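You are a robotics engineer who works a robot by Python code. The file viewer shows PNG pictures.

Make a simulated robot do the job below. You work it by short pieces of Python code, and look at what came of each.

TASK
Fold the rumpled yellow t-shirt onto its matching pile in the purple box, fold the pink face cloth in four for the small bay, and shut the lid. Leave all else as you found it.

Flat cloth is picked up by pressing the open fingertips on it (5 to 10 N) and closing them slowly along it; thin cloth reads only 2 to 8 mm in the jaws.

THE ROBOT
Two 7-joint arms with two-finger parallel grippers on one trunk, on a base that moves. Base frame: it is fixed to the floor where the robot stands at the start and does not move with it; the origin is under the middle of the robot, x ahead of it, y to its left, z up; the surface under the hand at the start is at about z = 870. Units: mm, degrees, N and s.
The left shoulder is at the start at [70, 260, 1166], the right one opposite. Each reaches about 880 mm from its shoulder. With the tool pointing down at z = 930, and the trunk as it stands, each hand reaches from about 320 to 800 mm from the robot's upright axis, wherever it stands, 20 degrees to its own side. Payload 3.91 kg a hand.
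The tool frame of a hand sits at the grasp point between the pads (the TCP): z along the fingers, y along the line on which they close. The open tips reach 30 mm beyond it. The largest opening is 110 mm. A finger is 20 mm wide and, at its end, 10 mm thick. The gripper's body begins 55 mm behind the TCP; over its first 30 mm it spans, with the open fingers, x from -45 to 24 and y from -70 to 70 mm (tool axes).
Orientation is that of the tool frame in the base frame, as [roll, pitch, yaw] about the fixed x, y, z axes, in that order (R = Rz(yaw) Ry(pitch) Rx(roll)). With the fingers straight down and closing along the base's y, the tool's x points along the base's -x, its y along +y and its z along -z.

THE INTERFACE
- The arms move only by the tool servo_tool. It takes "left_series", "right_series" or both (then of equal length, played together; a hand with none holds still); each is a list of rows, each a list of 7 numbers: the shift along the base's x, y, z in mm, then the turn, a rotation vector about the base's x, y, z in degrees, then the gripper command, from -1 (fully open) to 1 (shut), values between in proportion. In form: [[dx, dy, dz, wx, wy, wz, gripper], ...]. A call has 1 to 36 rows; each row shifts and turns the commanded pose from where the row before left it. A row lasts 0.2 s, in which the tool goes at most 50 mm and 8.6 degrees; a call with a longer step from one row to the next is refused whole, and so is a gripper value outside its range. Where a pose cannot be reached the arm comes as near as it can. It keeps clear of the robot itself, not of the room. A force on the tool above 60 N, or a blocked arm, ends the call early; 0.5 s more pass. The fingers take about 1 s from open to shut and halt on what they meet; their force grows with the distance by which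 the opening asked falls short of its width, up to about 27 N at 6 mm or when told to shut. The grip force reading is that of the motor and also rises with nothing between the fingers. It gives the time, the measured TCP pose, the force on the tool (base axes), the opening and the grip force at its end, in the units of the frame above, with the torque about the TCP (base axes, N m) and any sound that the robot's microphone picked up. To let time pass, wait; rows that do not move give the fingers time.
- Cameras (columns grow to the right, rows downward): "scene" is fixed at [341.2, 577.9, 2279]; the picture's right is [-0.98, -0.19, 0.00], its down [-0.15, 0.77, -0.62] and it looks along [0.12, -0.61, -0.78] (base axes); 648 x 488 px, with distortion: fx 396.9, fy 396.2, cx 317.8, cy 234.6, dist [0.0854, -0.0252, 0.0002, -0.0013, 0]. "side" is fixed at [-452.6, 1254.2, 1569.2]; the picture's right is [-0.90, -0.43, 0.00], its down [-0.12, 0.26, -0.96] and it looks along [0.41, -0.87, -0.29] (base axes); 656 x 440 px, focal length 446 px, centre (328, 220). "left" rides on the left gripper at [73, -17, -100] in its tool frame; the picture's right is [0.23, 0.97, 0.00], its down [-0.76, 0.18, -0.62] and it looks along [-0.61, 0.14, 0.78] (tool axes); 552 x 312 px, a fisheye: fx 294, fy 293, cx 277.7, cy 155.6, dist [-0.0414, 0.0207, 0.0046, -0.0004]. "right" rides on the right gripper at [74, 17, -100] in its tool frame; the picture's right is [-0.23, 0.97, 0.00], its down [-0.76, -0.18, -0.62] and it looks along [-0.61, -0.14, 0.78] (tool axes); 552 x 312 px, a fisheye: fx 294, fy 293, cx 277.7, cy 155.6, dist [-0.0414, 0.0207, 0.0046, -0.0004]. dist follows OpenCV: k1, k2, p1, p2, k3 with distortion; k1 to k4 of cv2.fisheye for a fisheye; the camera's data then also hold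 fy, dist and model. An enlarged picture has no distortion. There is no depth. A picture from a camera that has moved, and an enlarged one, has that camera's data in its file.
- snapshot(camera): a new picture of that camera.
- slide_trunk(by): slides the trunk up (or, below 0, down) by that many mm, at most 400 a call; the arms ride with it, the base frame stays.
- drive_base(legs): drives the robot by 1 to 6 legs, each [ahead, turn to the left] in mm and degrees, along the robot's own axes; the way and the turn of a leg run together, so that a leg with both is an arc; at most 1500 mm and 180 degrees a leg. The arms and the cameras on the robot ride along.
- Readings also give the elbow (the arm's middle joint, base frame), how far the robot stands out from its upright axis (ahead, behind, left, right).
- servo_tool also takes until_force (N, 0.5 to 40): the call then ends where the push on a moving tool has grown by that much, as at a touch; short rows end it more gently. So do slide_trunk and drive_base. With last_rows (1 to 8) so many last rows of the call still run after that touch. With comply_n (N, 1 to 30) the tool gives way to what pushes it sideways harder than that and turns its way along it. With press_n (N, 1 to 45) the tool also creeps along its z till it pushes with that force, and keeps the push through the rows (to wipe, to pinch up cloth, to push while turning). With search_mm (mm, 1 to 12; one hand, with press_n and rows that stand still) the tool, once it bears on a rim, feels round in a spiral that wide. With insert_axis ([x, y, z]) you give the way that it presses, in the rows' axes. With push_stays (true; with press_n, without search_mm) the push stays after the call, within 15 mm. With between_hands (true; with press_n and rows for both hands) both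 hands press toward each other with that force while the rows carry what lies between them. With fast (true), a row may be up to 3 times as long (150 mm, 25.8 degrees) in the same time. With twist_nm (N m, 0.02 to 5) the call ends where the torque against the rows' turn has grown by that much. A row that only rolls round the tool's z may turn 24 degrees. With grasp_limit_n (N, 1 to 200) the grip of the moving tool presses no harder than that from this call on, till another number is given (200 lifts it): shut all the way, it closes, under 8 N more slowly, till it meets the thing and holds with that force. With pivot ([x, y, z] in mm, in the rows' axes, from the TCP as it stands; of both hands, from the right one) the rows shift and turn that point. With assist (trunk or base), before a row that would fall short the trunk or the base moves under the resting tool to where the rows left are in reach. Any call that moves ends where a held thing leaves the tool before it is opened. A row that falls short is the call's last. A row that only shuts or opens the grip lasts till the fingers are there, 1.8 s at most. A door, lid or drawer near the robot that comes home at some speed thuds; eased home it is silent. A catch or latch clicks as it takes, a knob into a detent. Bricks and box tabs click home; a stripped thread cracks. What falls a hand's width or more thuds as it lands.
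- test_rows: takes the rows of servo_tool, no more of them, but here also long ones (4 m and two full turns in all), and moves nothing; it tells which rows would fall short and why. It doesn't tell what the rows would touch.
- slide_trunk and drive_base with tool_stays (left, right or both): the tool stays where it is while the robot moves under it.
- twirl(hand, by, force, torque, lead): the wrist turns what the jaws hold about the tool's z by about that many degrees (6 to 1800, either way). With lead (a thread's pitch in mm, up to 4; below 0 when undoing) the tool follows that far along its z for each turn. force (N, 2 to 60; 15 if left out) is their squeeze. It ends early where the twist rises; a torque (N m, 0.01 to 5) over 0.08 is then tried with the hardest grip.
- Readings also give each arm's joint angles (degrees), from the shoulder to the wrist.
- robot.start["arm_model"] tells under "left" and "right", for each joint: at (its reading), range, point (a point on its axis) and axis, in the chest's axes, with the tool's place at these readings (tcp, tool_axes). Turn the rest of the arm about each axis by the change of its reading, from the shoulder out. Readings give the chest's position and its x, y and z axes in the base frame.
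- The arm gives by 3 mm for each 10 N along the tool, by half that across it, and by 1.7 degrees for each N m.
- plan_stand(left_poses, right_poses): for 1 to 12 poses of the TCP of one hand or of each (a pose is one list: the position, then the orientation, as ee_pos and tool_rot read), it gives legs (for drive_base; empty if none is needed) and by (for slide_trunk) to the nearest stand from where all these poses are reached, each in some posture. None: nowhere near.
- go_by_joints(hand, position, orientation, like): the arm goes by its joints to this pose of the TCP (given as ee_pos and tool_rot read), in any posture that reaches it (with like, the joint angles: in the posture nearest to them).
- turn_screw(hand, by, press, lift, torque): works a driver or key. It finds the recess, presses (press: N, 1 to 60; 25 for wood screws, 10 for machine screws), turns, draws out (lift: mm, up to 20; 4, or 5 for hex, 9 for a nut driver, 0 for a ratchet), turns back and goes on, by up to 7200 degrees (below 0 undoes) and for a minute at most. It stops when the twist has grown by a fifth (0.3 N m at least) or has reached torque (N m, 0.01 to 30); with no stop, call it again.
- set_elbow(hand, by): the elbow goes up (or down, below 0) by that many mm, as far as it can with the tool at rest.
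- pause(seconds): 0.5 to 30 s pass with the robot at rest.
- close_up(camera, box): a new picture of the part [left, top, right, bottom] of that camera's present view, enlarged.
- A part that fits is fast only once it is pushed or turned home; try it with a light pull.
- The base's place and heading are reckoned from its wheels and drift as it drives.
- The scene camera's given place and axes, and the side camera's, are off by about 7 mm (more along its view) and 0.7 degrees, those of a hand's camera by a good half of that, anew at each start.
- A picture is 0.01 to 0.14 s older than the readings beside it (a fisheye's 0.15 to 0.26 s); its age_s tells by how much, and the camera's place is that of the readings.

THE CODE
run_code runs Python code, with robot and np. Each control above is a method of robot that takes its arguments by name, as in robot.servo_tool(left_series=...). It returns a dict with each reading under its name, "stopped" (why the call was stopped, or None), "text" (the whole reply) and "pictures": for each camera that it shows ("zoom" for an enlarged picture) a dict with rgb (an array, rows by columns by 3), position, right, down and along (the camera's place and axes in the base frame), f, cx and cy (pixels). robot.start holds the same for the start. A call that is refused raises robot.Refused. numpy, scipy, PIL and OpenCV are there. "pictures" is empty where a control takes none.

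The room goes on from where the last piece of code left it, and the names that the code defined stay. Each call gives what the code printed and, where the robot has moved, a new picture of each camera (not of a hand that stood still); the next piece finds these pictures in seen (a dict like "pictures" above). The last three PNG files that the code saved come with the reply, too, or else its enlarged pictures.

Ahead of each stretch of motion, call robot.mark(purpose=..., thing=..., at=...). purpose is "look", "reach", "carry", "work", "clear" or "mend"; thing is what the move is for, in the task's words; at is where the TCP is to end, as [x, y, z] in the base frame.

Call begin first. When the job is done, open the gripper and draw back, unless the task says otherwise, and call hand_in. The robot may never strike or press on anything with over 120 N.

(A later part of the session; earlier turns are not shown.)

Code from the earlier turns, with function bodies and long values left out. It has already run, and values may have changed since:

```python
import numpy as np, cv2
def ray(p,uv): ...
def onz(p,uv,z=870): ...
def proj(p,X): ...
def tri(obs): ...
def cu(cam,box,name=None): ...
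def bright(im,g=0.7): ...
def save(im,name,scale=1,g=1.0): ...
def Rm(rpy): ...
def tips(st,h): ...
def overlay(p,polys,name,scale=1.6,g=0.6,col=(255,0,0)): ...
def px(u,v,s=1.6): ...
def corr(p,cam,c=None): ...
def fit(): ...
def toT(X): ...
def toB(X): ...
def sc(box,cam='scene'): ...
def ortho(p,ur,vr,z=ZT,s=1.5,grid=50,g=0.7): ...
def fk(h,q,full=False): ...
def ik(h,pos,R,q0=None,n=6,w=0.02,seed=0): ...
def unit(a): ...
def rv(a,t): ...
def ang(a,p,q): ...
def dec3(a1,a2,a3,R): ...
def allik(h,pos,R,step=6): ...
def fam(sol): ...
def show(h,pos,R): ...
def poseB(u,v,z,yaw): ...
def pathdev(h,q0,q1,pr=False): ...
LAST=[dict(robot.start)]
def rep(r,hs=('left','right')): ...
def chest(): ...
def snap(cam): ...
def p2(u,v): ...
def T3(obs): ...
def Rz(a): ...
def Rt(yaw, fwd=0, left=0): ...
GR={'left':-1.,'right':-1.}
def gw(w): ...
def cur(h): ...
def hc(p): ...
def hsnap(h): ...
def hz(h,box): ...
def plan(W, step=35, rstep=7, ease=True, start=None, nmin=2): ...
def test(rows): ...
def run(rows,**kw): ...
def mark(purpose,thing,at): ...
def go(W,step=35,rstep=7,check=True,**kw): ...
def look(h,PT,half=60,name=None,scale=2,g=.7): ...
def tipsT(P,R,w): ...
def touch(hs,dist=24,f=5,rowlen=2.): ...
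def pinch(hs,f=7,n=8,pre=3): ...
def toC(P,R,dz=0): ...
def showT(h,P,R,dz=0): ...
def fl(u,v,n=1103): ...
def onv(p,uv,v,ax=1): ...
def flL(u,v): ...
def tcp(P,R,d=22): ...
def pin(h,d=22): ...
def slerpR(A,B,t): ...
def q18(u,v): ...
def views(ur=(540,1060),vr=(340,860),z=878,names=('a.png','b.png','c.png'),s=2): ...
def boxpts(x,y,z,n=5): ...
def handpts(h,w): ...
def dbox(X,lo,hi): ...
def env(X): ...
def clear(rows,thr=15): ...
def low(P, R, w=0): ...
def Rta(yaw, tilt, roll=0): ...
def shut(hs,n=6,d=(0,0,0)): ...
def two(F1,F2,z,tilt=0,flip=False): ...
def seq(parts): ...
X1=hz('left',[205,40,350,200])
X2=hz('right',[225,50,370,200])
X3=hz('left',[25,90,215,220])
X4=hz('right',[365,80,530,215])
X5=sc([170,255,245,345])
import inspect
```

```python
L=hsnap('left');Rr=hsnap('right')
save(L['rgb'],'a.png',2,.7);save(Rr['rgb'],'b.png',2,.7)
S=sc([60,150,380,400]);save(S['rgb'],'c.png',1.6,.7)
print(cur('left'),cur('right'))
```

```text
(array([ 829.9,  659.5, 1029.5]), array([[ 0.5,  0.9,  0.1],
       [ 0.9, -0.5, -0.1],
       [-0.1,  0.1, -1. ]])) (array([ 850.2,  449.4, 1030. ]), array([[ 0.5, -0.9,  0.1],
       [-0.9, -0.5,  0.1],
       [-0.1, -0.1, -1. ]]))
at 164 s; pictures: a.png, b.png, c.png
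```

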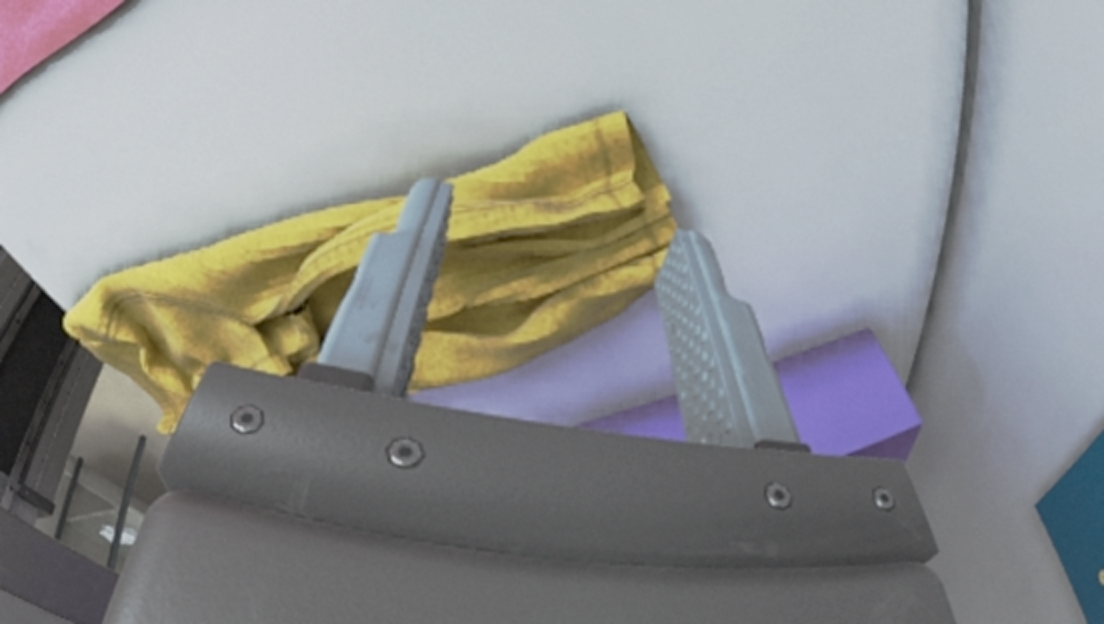

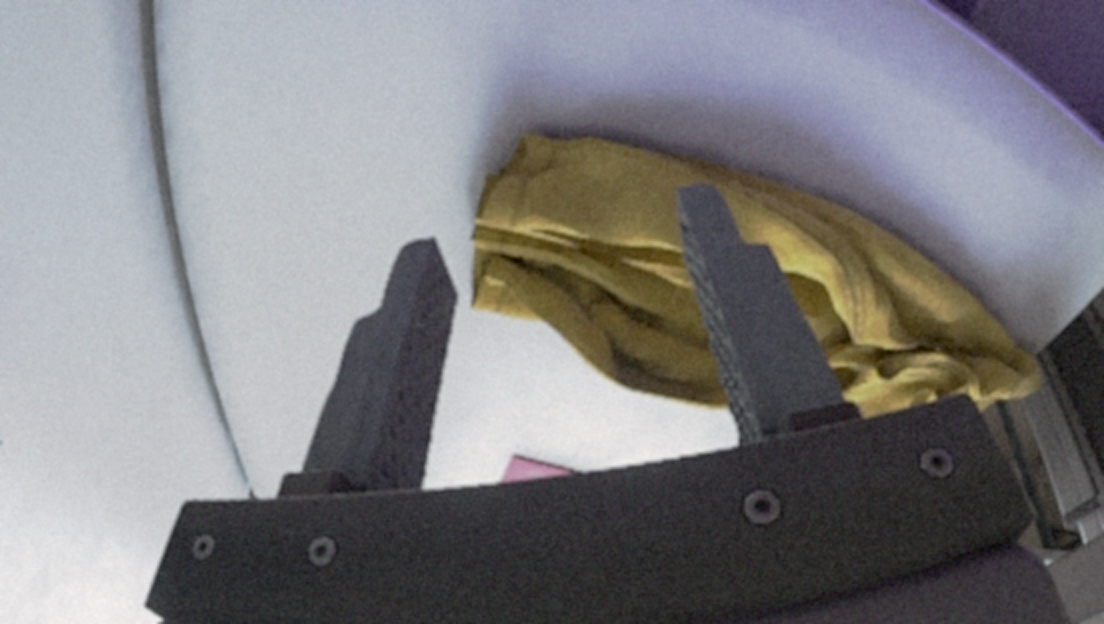

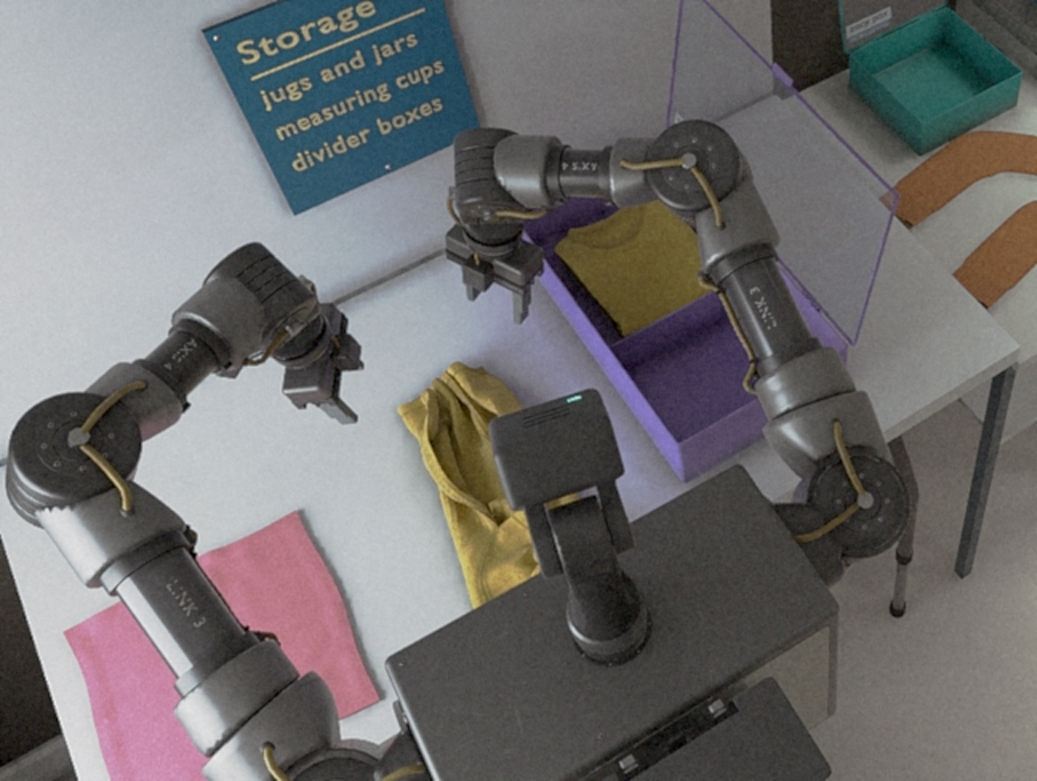

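```python
qL=look('left',(860,570,880),55,'a.png',1.8)
qR=look('right',(860,530,880),60,'b.png',1.8)
qS=look('scene',(830,550,885),28,'c.png',1.6)
for q in (qL,qR,qS): print(toT(np.array(q['position'])),q['rgb'].shape)
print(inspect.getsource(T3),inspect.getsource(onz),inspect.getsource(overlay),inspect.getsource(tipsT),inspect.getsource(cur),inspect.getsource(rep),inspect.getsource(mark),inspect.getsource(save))
```

```text
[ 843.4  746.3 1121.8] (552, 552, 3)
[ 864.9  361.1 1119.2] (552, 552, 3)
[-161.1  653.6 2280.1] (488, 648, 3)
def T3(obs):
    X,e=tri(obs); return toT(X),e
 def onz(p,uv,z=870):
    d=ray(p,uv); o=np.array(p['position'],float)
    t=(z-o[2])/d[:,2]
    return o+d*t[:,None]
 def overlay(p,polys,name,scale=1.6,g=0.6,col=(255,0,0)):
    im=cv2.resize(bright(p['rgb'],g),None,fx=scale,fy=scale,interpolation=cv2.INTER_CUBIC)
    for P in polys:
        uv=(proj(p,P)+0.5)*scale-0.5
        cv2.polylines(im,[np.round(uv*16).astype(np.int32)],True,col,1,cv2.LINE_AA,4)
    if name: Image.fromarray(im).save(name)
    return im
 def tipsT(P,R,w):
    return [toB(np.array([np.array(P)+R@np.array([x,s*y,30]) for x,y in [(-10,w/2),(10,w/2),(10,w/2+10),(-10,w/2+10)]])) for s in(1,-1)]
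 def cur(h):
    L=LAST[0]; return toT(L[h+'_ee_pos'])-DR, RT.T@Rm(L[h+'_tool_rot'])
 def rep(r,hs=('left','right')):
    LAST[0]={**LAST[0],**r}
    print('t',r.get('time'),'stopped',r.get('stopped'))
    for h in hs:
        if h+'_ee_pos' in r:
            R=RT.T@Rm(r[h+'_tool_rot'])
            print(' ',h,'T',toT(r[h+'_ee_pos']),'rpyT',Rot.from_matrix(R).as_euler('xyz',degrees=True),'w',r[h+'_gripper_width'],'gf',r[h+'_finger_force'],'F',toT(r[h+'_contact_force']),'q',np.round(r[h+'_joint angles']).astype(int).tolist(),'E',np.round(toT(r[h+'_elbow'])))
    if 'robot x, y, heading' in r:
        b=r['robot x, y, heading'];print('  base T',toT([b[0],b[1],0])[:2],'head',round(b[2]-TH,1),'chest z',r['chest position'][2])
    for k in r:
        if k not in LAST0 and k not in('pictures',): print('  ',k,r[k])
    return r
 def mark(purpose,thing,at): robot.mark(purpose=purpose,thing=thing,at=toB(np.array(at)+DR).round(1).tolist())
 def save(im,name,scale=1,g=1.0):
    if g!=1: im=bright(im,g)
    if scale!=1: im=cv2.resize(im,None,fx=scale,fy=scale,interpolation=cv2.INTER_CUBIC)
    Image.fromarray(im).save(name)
at 164 s; pictures: a.png, b.png, c.png
```

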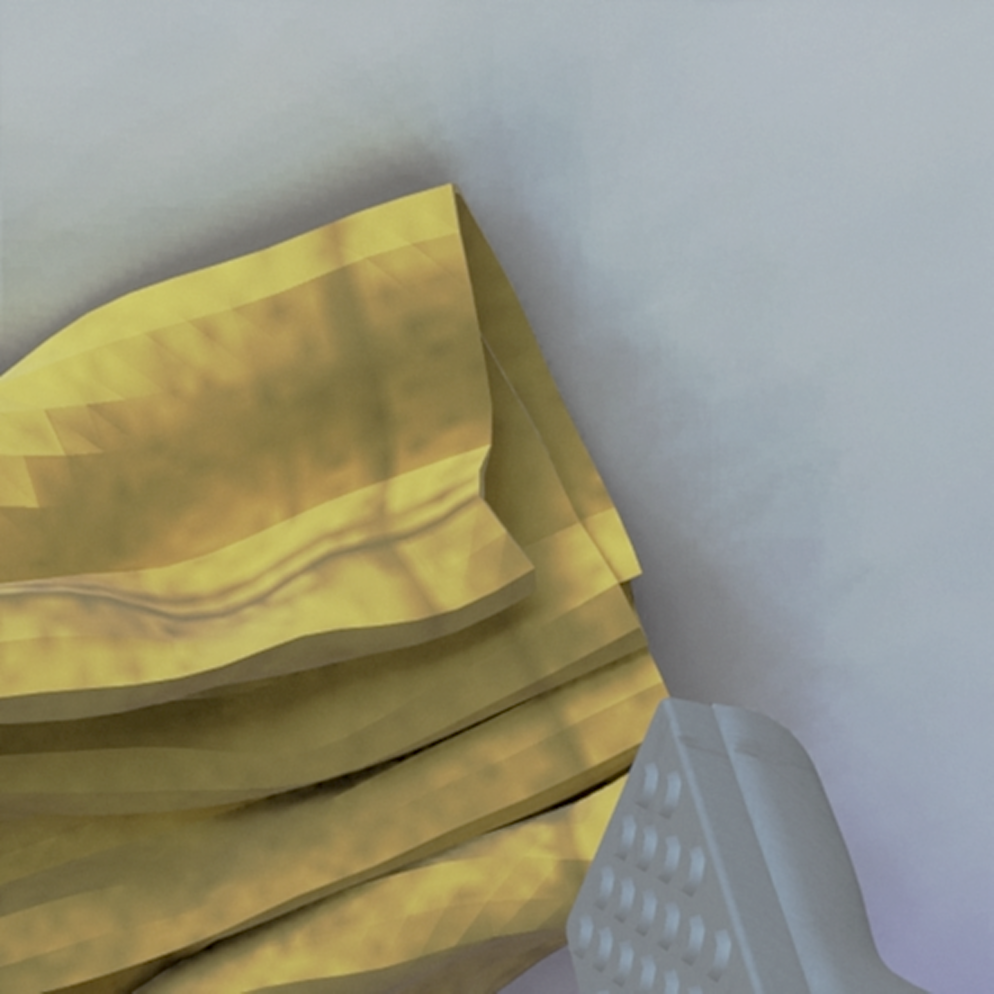

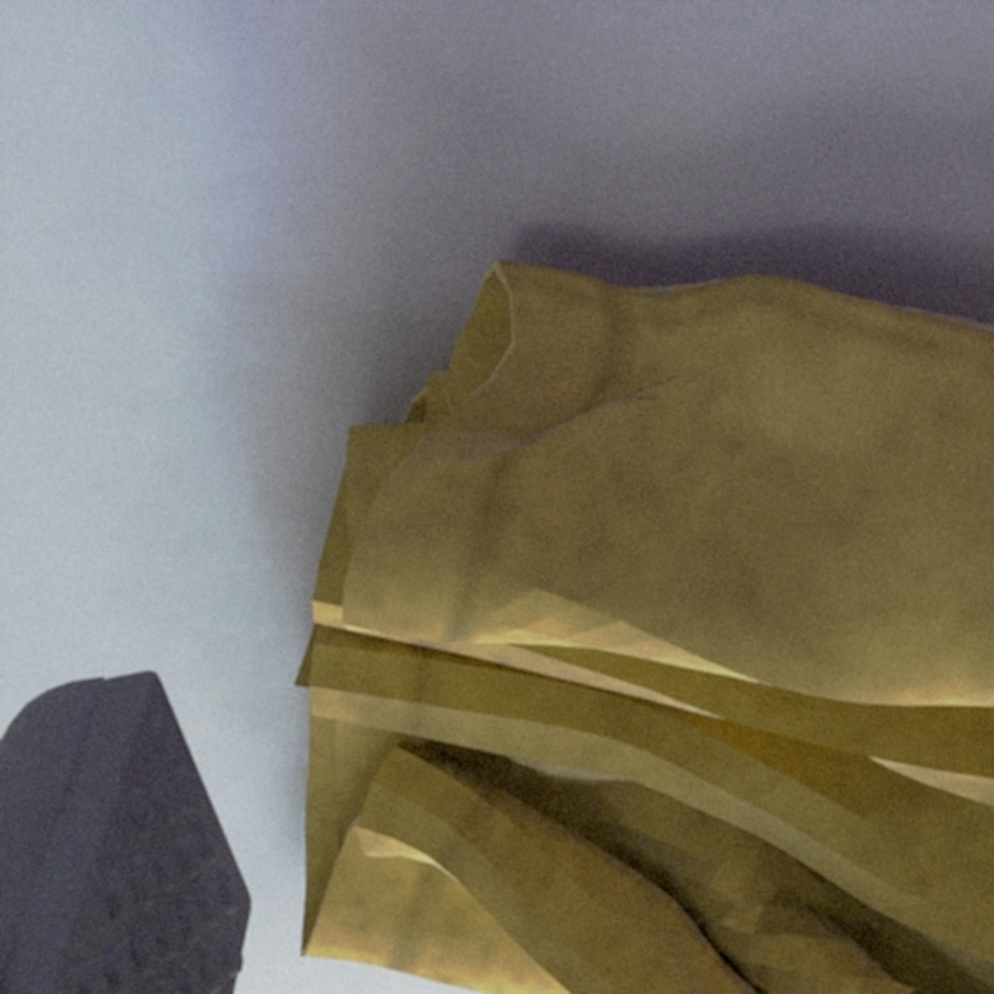

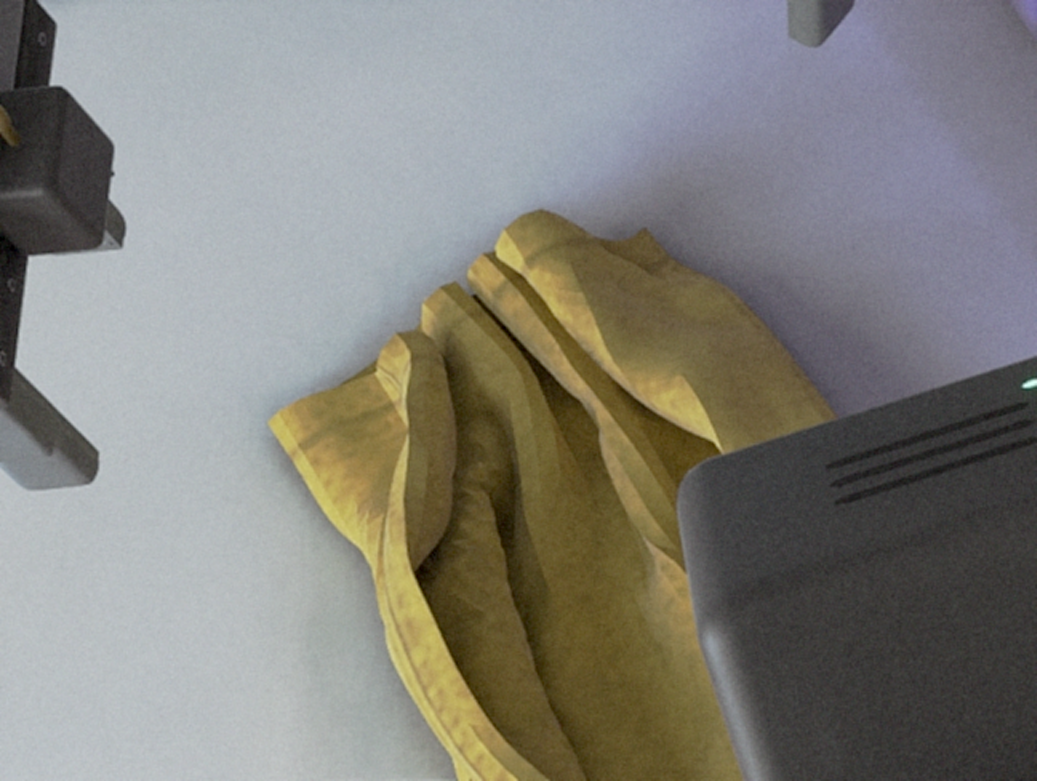

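```python
print('Lcorner',T3([(qL,px(452,184,1.8)),(qR,px(303,954,1.8)),(qS,px(270,420))]))
print('Rcorner',T3([(qR,px(498,262,1.8)),(qS,px(645,228))]))
print('Lflap tip',T3([(qL,px(533,570,1.8)),(qR,px(398,746,1.8)),(qS,px(400,333))]))
print('Lflap seam',T3([(qL,px(482,495,1.8)),(qR,px(357,826,1.8)),(qS,px(380,362))]))
print('Rflap top',T3([(qR,px(348,425,1.8)),(qS,px(540,210))]))
for h,P,R in [('left',(865,600,900),Rt(90,-5,-18)),('right',(868,505,900),Rt(-90,-5,18)),
              ('left',(960,640,920),Rt(90,20,-10)),('right',(960,505,920),Rt(-90,20,10)),
              ('left',(570,640,925),Rt(90,0,-10)),('right',(570,505,925),Rt(-90,0,10)),
              ('left',(590,640,925),Rt(90,10,-25)),('right',(590,505,925),Rt(-90,10,25)),
              ('left',(600,640,925),Rt(90,25,-25)),('right',(600,505,925),Rt(-90,25,25))]:
    showT(h,P,R)
```

```text
Lcorner (array([868.7, 615.3, 881.2]), [2.2, 1.6, 0.9])
Rcorner (array([870.8, 494.1, 879.3]), [0.2, 0.2])
Lflap tip (array([867. , 568.3, 887.1]), [1.8, 3.6, 4.7])
Lflap seam (array([864.9, 580.3, 887.3]), [3.4, 3.0, 0.5])
Rflap top (array([884.2, 517.2, 890.1]), [2.4, 2.4])
left (865, 600, 900) [-0.09, -0.31, -0.95] 0  | Adn sw-9..9 mg2 q[60, -13, 16, 51, -6, -113, -79] Ez1005 | Aup sw111..171 mg23 q[97, 0, -115, 51, -61, 35, 60] Ez1198
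right (868, 505, 900) [-0.09, 0.31, -0.95] 0  | Adn sw-3..27 mg8 q[64, -14, 18, 40, -13, -107, -74] Ez1029 | Aup sw123..177 mg17 q[96, -6, -119, 40, -62, 42, 54] Ez1190
left (960, 640, 920) [0.34, -0.17, -0.92] 0  | Adn sw-7..125 mg18 q[93, 4, -97, 46, -66, 0, 44] Ez1180 | Aup sw131..173 mg24 q[96, 2, -108, 46, -60, 8, 50] Ez1195
right (960, 505, 920) [0.34, 0.17, -0.92] 0  | Adn sw-7..149 mg16 q[79, -7, -32, 23, -68, -53, -1] Ez1123 | Aup sw-175..179 mg13 q[91, -10, -95, 23, -67, 4, 33] Ez1173
left (570, 640, 925) [0.0, -0.17, -0.98] 0  | Adn sw106..178 mg2 q[115, 3, -116, 142, -48, -9, 133] Ez1315
right (570, 505, 925) [-0.0, 0.17, -0.98] 0  | Adn sw106..172 mg8 q[112, 0, -111, 136, -53, -5, 130] Ez1298
left (590, 640, 925) [0.17, -0.42, -0.89] 0 
right (590, 505, 925) [0.17, 0.42, -0.89] 0  | Adn sw100..178 mg1 q[109, 6, -113, 143, -49, -28, 126] Ez1275
left (600, 640, 925) [0.41, -0.41, -0.82] 0 
right (600, 505, 925) [0.41, 0.41, -0.82] 0
at 164 s; pictures: none, as the robot has not moved
```

```python
RL=Rt(90,0,-17);RLh=Rt(90,-3,-17);RRh=Rt(-90,-3,17);w=44
WL=[(low((765,655,935),RL,w),RL,gw(w)),(low((746,640,900),RL,w),RL,None),(low((745,612,893),RL,w),RL,None),(low((745,588,884),RL,w),RL,None),(low((745,578,881),RL,w),RL,None)]
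r1=plan({'left':WL[:2]},step=35)
st={'left':(WL[1][0],RL)};g0=GR['left'];GR['left']=gw(w)
r2=plan({'left':WL[2:]},step=12,start=st,ease=False)
st={'left':(WL[-1][0],RL)}
r3=plan({'left':[(low((755,583,912),RL,w),RL,None),(low((820,595,922),RL,w),RLh,None),(low((855,597,908),RLh,w),RLh,None)]},step=30,start=st)
GR['left']=g0
r4=plan({'right':[(low((868,490,945),RRh,48),RRh,gw(48)),(low((863,511,910),RRh,48),RRh,None)]},step=20)
n1,n2,n3,n4=[len(next(iter(r.values()))) for r in(r1,r2,r3,r4)];print(n1,n2,n3,n4)
rows=seq([('left',0,r1['left']),('left',n1,r2['left']),('left',n1+n2,r3['left']),('right',n1+n2+n3-n4,r4['right'])])
test(rows)
# the pinch pose itself
rr=plan({'left':[(low((855,597,870),RLh,w),RLh,None)],'right':[(low((863,511,870),RRh,48),RRh,None)]});test(rr)
```

```text
8 6 7 9
test 21 rows: every row is in reach
test 7 rows: every row is in reach
at 164 s; pictures: scene, side
```

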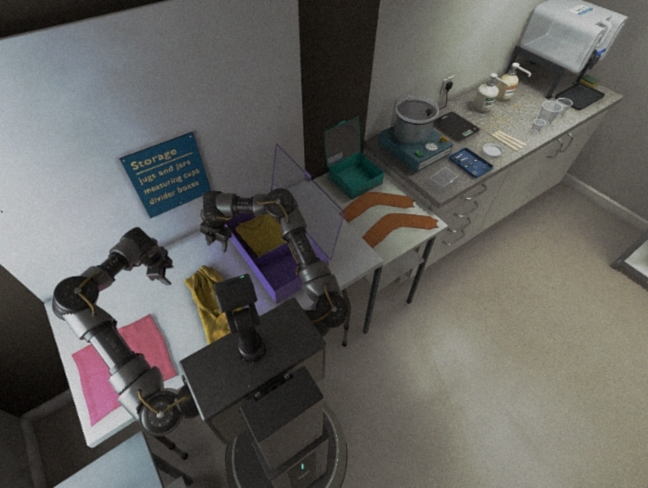

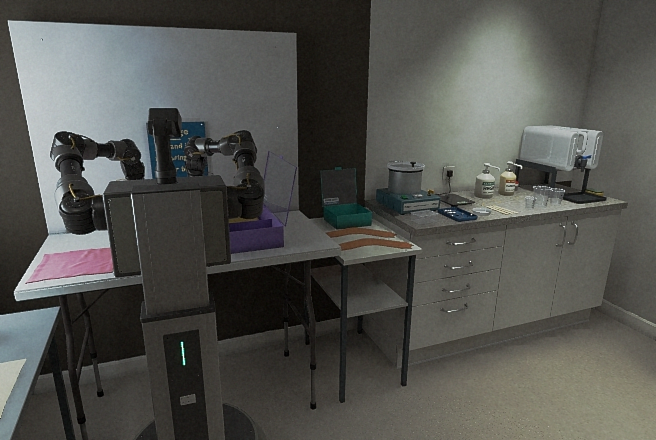

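```python
clear(rr,25)
mark('work','yellow t-shirt',low((855,597,908),RLh,w))
run(rows)
V=views((420,940),(400,720),885)
```

```text
clearance left {('fing', 'table'): (0.6, 7)}
 clearance right {('fing', 'table'): (0.7, 7), ('cam', 'left'): (16.2, 6)}
t 168.7 stopped None
  left T [859.3 605.4 942.1] rpyT [-176.7   16.9   90.4] w 44.2 gf 0.0 F [-0.1  0.3 -0.1] q [103, 9, -112, 68, -61, 30, 67] E [ 687.  840. 1238.]
  right T [867.1 502.4 943.2] rpyT [176.8  17.  -90.3] w 47.8 gf 0.0 F [-0.1  0.   0. ] q [100, 4, -106, 58, -69, 29, 56] E [ 677.  291. 1219.]
  base T [239.2 560.4] head -1.7 chest z 1164.8
   left joints allow a turn about the tool's z of [260.0, -120.0]
   right joints allow a turn about the tool's z of [120.0, -260.0]
at 169 s; pictures: scene, right, left, side, a.png, b.png, c.png
```

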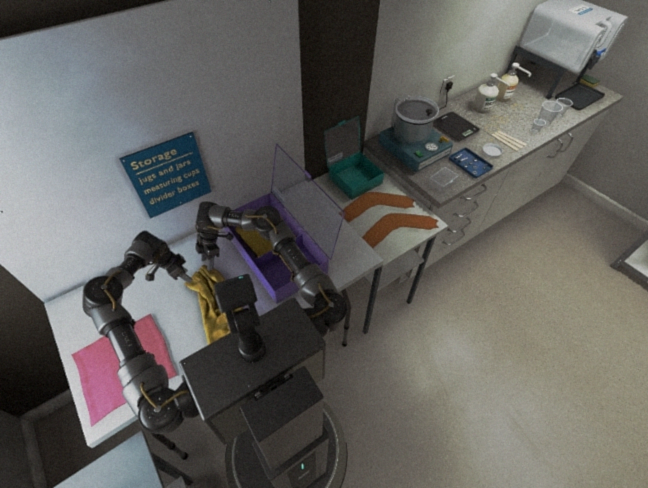

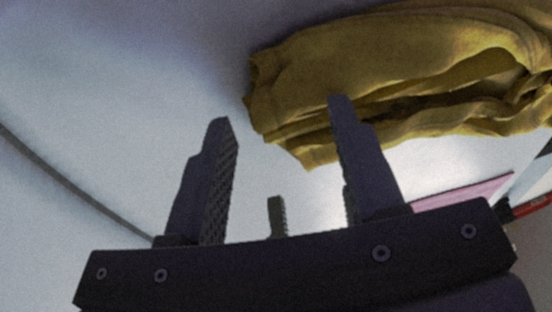

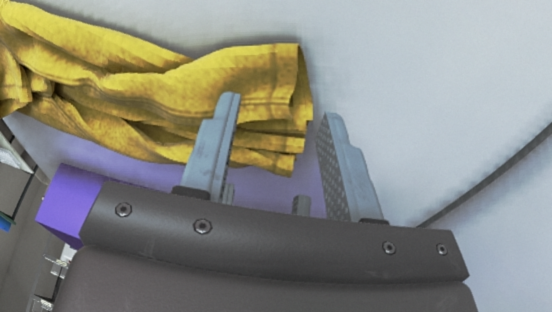

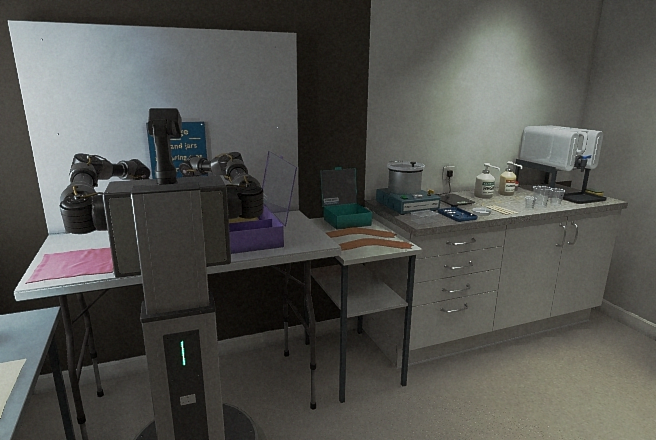

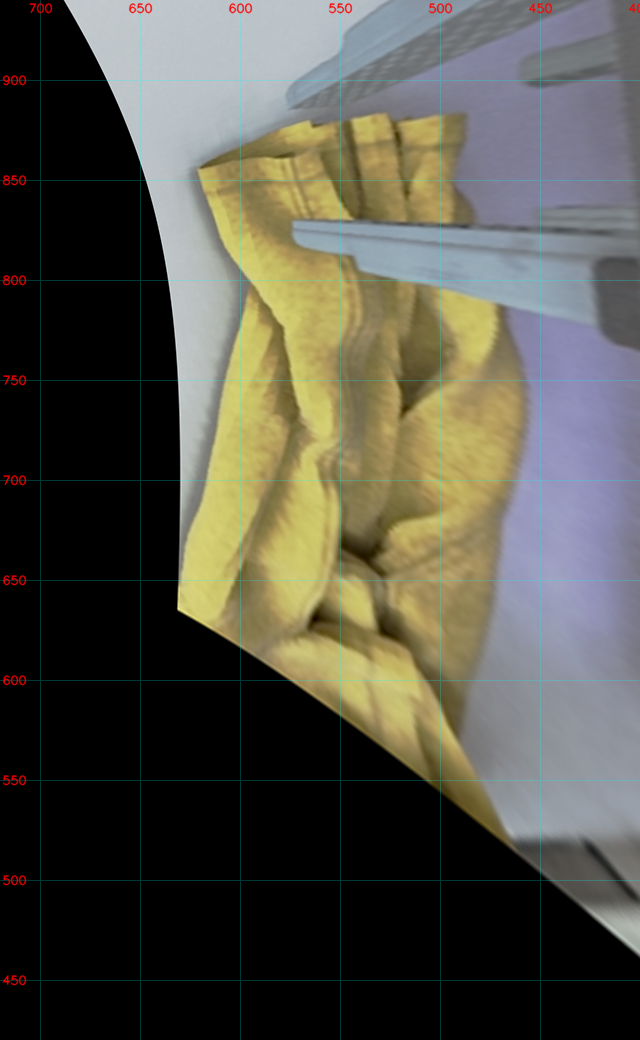

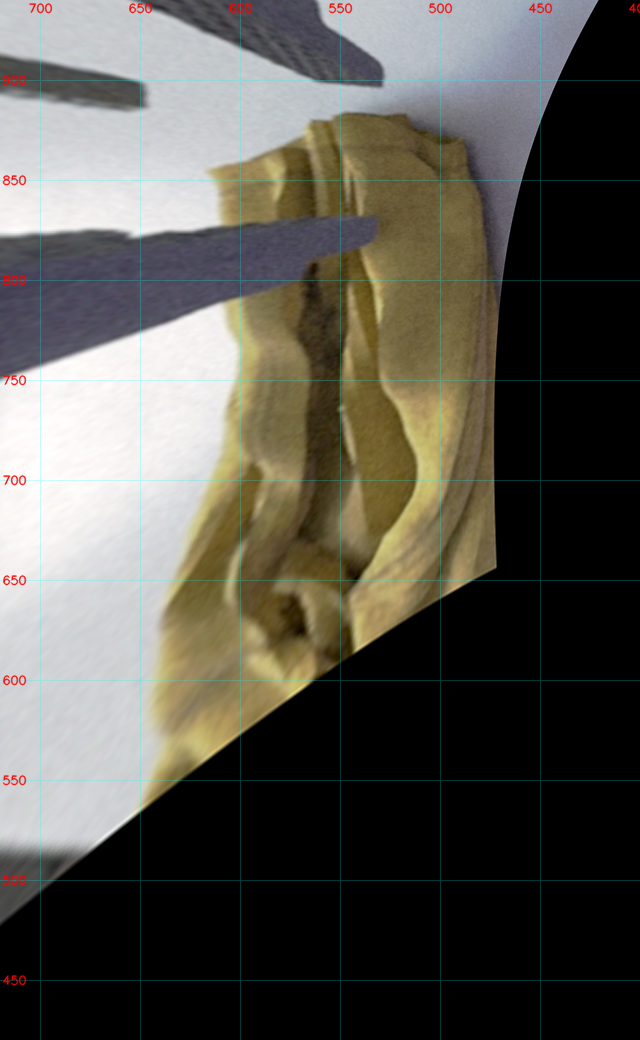

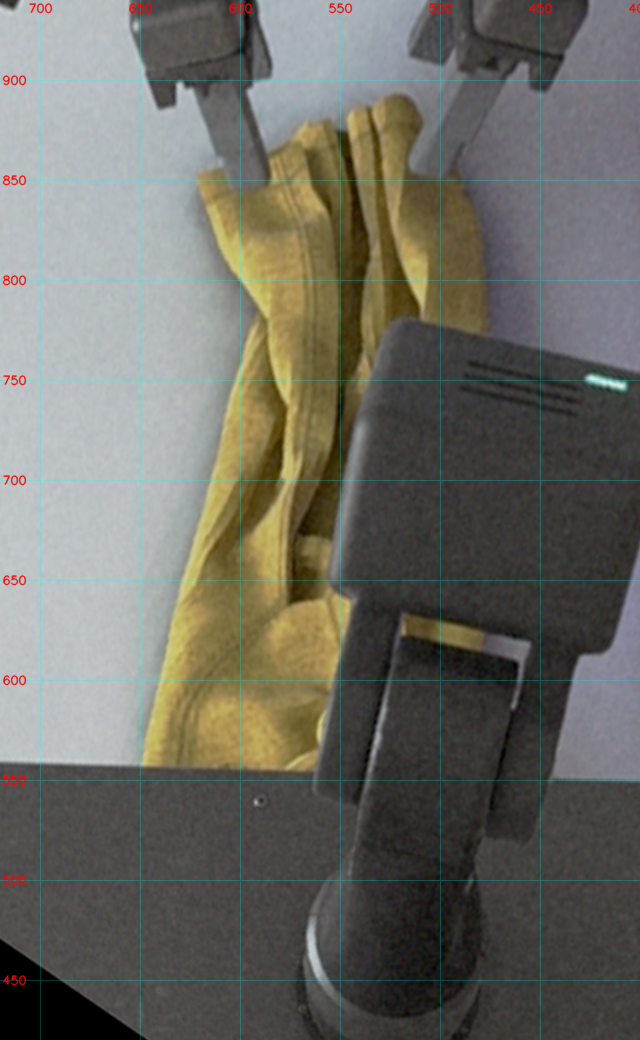

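```python
PL=low((851,599,877),RLh,w);PR=low((862,510,877),RRh,48)
mark('reach','yellow t-shirt',PL)
go({'left':[(PL,RLh,None)],'right':[(PR,RRh,None)]},step=12,check=False)
pinch(['left','right'],f=6,n=6,pre=5)
for h in('left','right'):
    p,R=cur(h);print(h,p+R[:,2]*30)
```

```text
t 170.1 stopped None
  left T [855.1 608.  910.1] rpyT [-177.2   17.2   90.3] w 44.2 gf 0.0 F [-0.4 -0.3 -0.4] q [100, 10, -112, 70, -59, 26, 67] E [ 690.  848. 1217.]
  right T [865.9 501.1 910.3] rpyT [176.8  17.  -90.9] w 47.8 gf 0.0 F [0. 0. 0.] q [96, 5, -106, 58, -67, 26, 56] E [ 679.  288. 1198.]
  base T [239.2 560.4] head -1.7 chest z 1164.8
   left joints allow a turn about the tool's z of [260.0, -120.0]
   right joints allow a turn about the tool's z of [120.0, -260.0]
t 178.8 stopped None
  left T [853.5 605.3 903.7] rpyT [-177.2   17.2   90.4] w 6.7 gf 5.2 F [0.4 0.4 5.8] q [99, 10, -112, 70, -58, 25, 67] E [ 691.  845. 1211.]
  right T [864.4 504.  905.3] rpyT [176.6  17.  -90.8] w 6.7 gf 3.8 F [-0.3  0.6  6.9] q [96, 4, -106, 57, -67, 26, 56] E [ 679.  292. 1193.]
  base T [239.2 560.4] head -1.7 chest z 1164.9
   left_mean force [0.17, 0.49, 5.65]
   right_mean force [-0.2, 0.56, 5.85]
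   left joints allow a turn about the tool's z of [260.0, -120.0]
   right joints allow a turn about the tool's z of [120.0, -260.0]
left [849.6 596.4 875.1]
right [860.3 512.8 876.7]
at 179 s; pictures: scene, right, left, side
```

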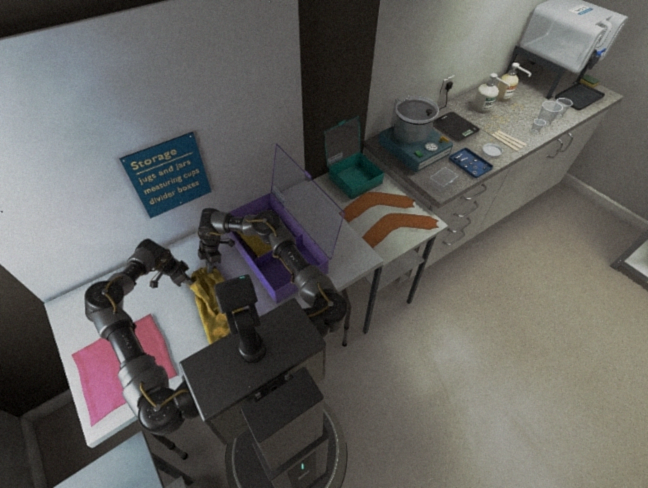

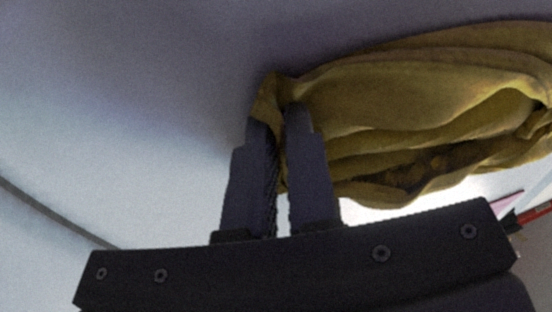

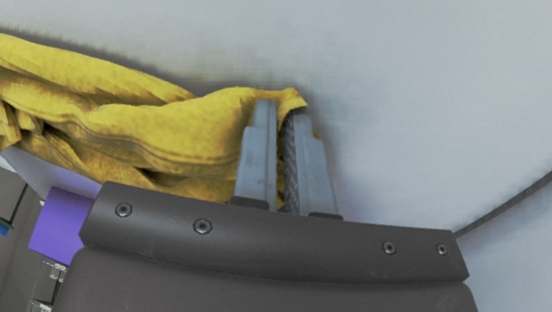

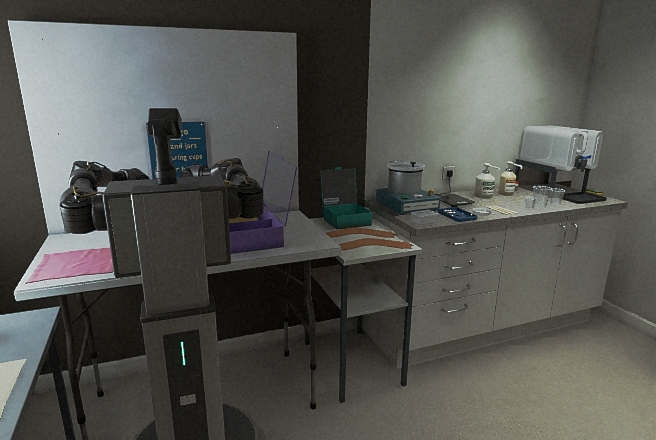

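```python
look('left',(850,596,880),70,'a.png',1.6)
look('right',(860,512,880),70,'b.png',1.6)
look('scene',(800,555,885),35,'c.png',1.6)
print(LAST[0]['text'])
```

```text
time: 178.8
left_ee_pos: [1033.9, -161.1, 903.7]
left_tool_rot: [-177.2, 17.2, 46.2]
left_contact_force: [0.6, 0.0, 5.8]
left_mean force: [0.17, 0.49, 5.65]
left_moment: [-0.01, -0.06, 0.02]
left_gripper_width: 6.7
left_finger_force: 5.2
left_joint angles: [98.8, 9.7, -111.8, 69.7, -58.5, 25.1, 67.3]
left_elbow: [1085.0, 124.0, 1211.0]
right_ee_pos: [971.1, -241.3, 905.3]
right_tool_rot: [176.6, 17.0, -135.0]
right_contact_force: [0.2, 0.6, 6.9]
right_mean force: [-0.2, 0.56, 5.85]
right_moment: [0.1, 0.12, 0.0]
right_gripper_width: 6.7
right_finger_force: 3.8
right_joint angles: [95.6, 4.2, -106.2, 57.0, -67.1, 26.0, 56.2]
right_elbow: [690.0, -264.0, 1193.0]
left joints allow a turn about the tool's z of: [260.0, -120.0]
right joints allow a turn about the tool's z of: [120.0, -260.0]
trunk travel left (down, up): [-675.0, 265.0]
robot x, y, heading: [562.2, 235.0, -45.9]
stands out: [700.0, 280.0, 380.0, 340.0]
chest position: [561.5, 238.1, 1164.9]
chest axes: [[0.6971, -0.717, 0.0012], [0.717, 0.6971, -0.0001], [-0.0008, 0.001, 1.0]]
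at 184 s; pictures: a.png, b.png, c.png
```

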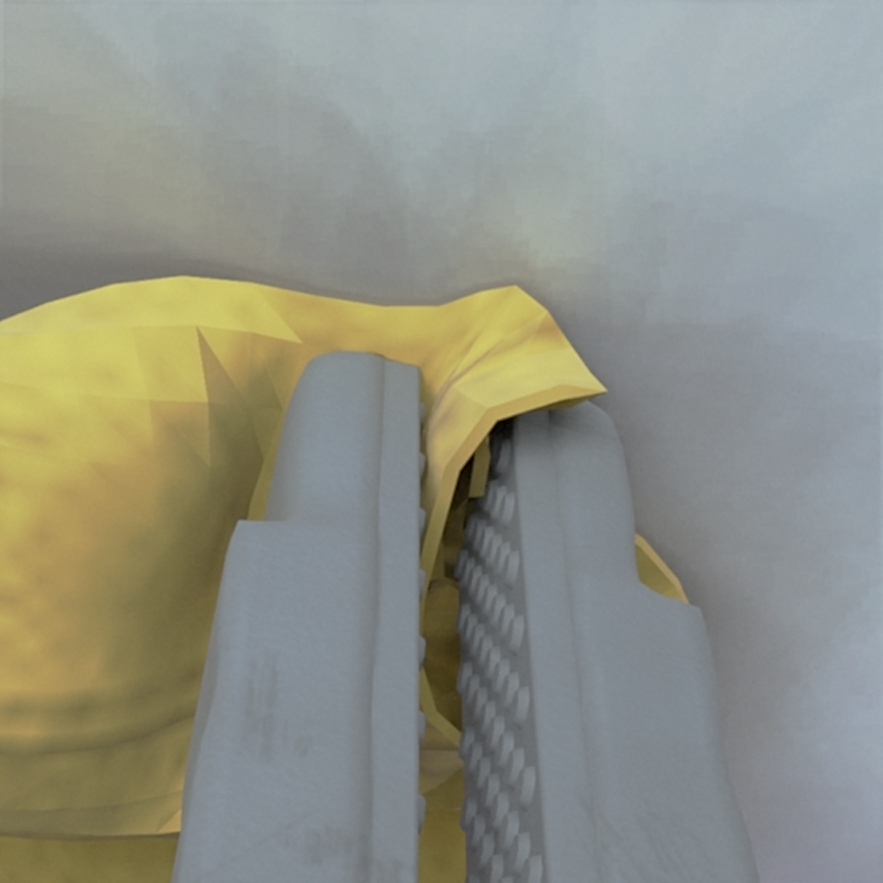

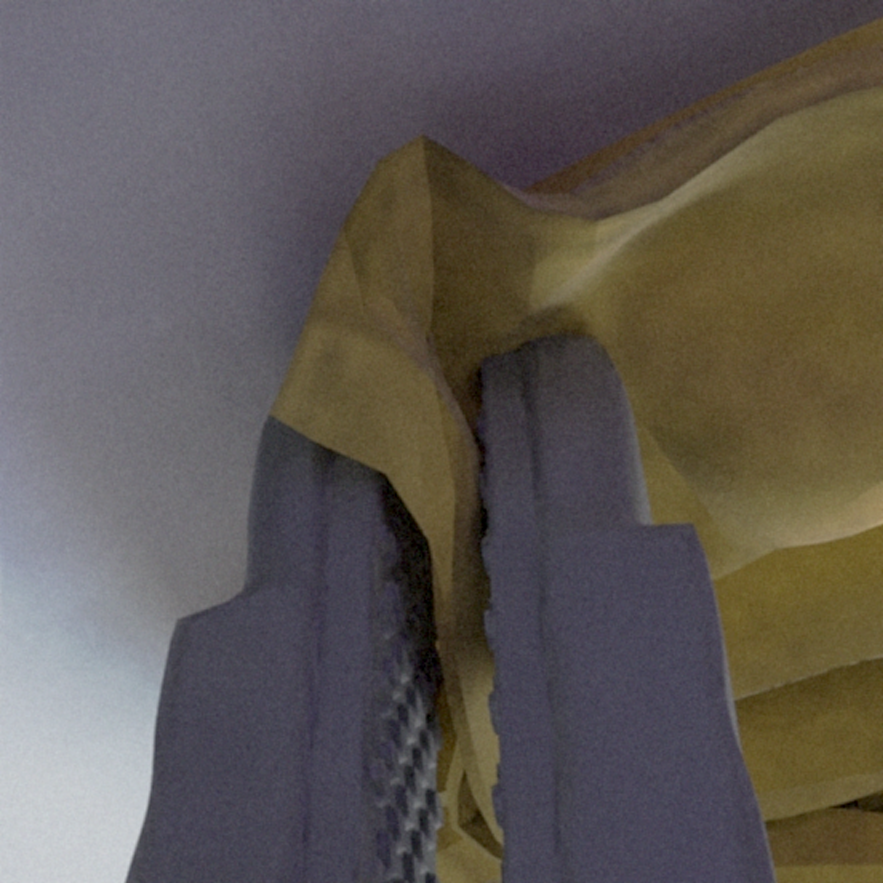

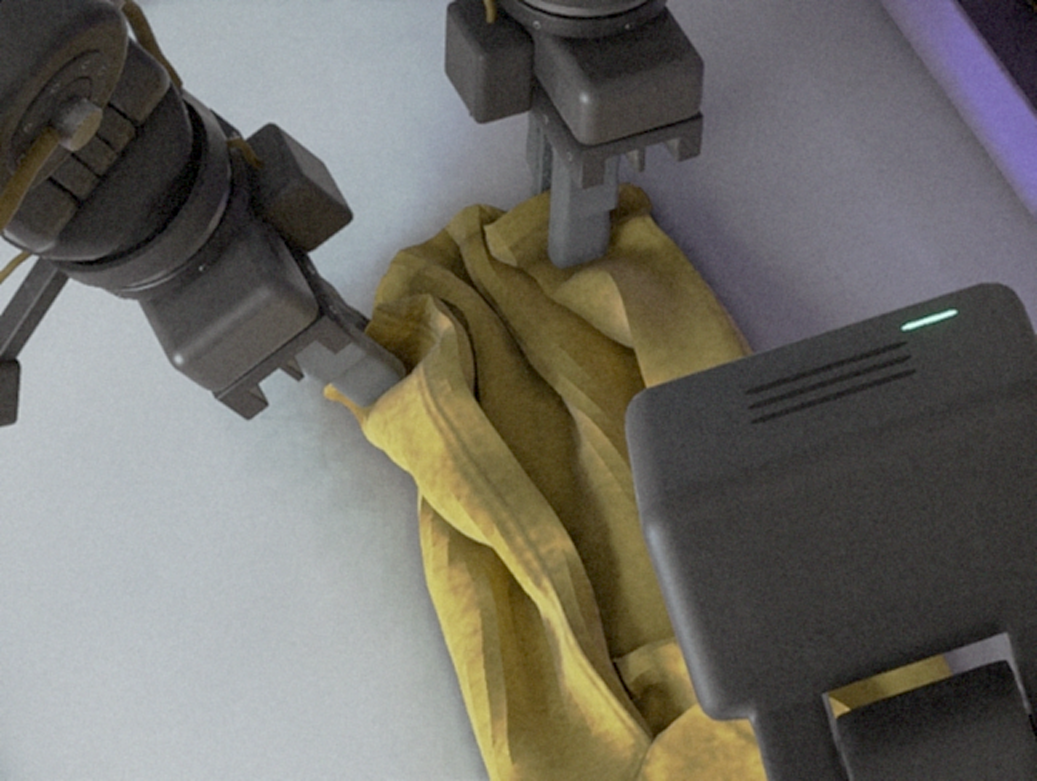

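```python
def tip(P,R): return np.array(P,float)-R[:,2]*30
A=Rt(90,0,-12);B=Rt(-90,0,12);A2=Rt(90,8,-6);B2=Rt(-90,8,6)
W={'left':[(tip((858,606,888),A),A,1),(tip((915,636,893),A2),A2,1)],'right':[(tip((866,510,889),B),B,1),(tip((915,507,893),B2),B2,1)]}
rows=plan(W,step=12,rstep=3);clear(rows,20)
mark('work','yellow t-shirt',W['left'][-1][0])
if test(rows): run(rows)
V=views((460,980),(400,720),885)
```

```text
clearance left {('fing', 'table'): (2.7, 0)}
 clearance right {('fing', 'table'): (4.2, 0)}
test 9 rows: every row is in reach
t 186.0 stopped None
  left T [913.6 639.5 919.4] rpyT [171.9   5.8  89.5] w 3.6 gf 26.8 F [-0.8  0.   0.3] q [102, 4, -119, 61, -62, 20, 62] E [ 689.  811. 1232.]
  right T [914.1 503.7 918.6] rpyT [-171.5    5.9  -89.4] w 3.8 gf 26.4 F [ 0.   0.1 -0.2] q [99, -4, -113, 48, -68, 19, 54] E [ 675.  345. 1209.]
  base T [239.2 560.4] head -1.7 chest z 1164.8
   left joints allow a turn about the tool's z of [250.0, -120.0]
   right joints allow a turn about the tool's z of [130.0, -250.0]
at 188 s; pictures: scene, right, left, side, a.png, b.png, c.png
```

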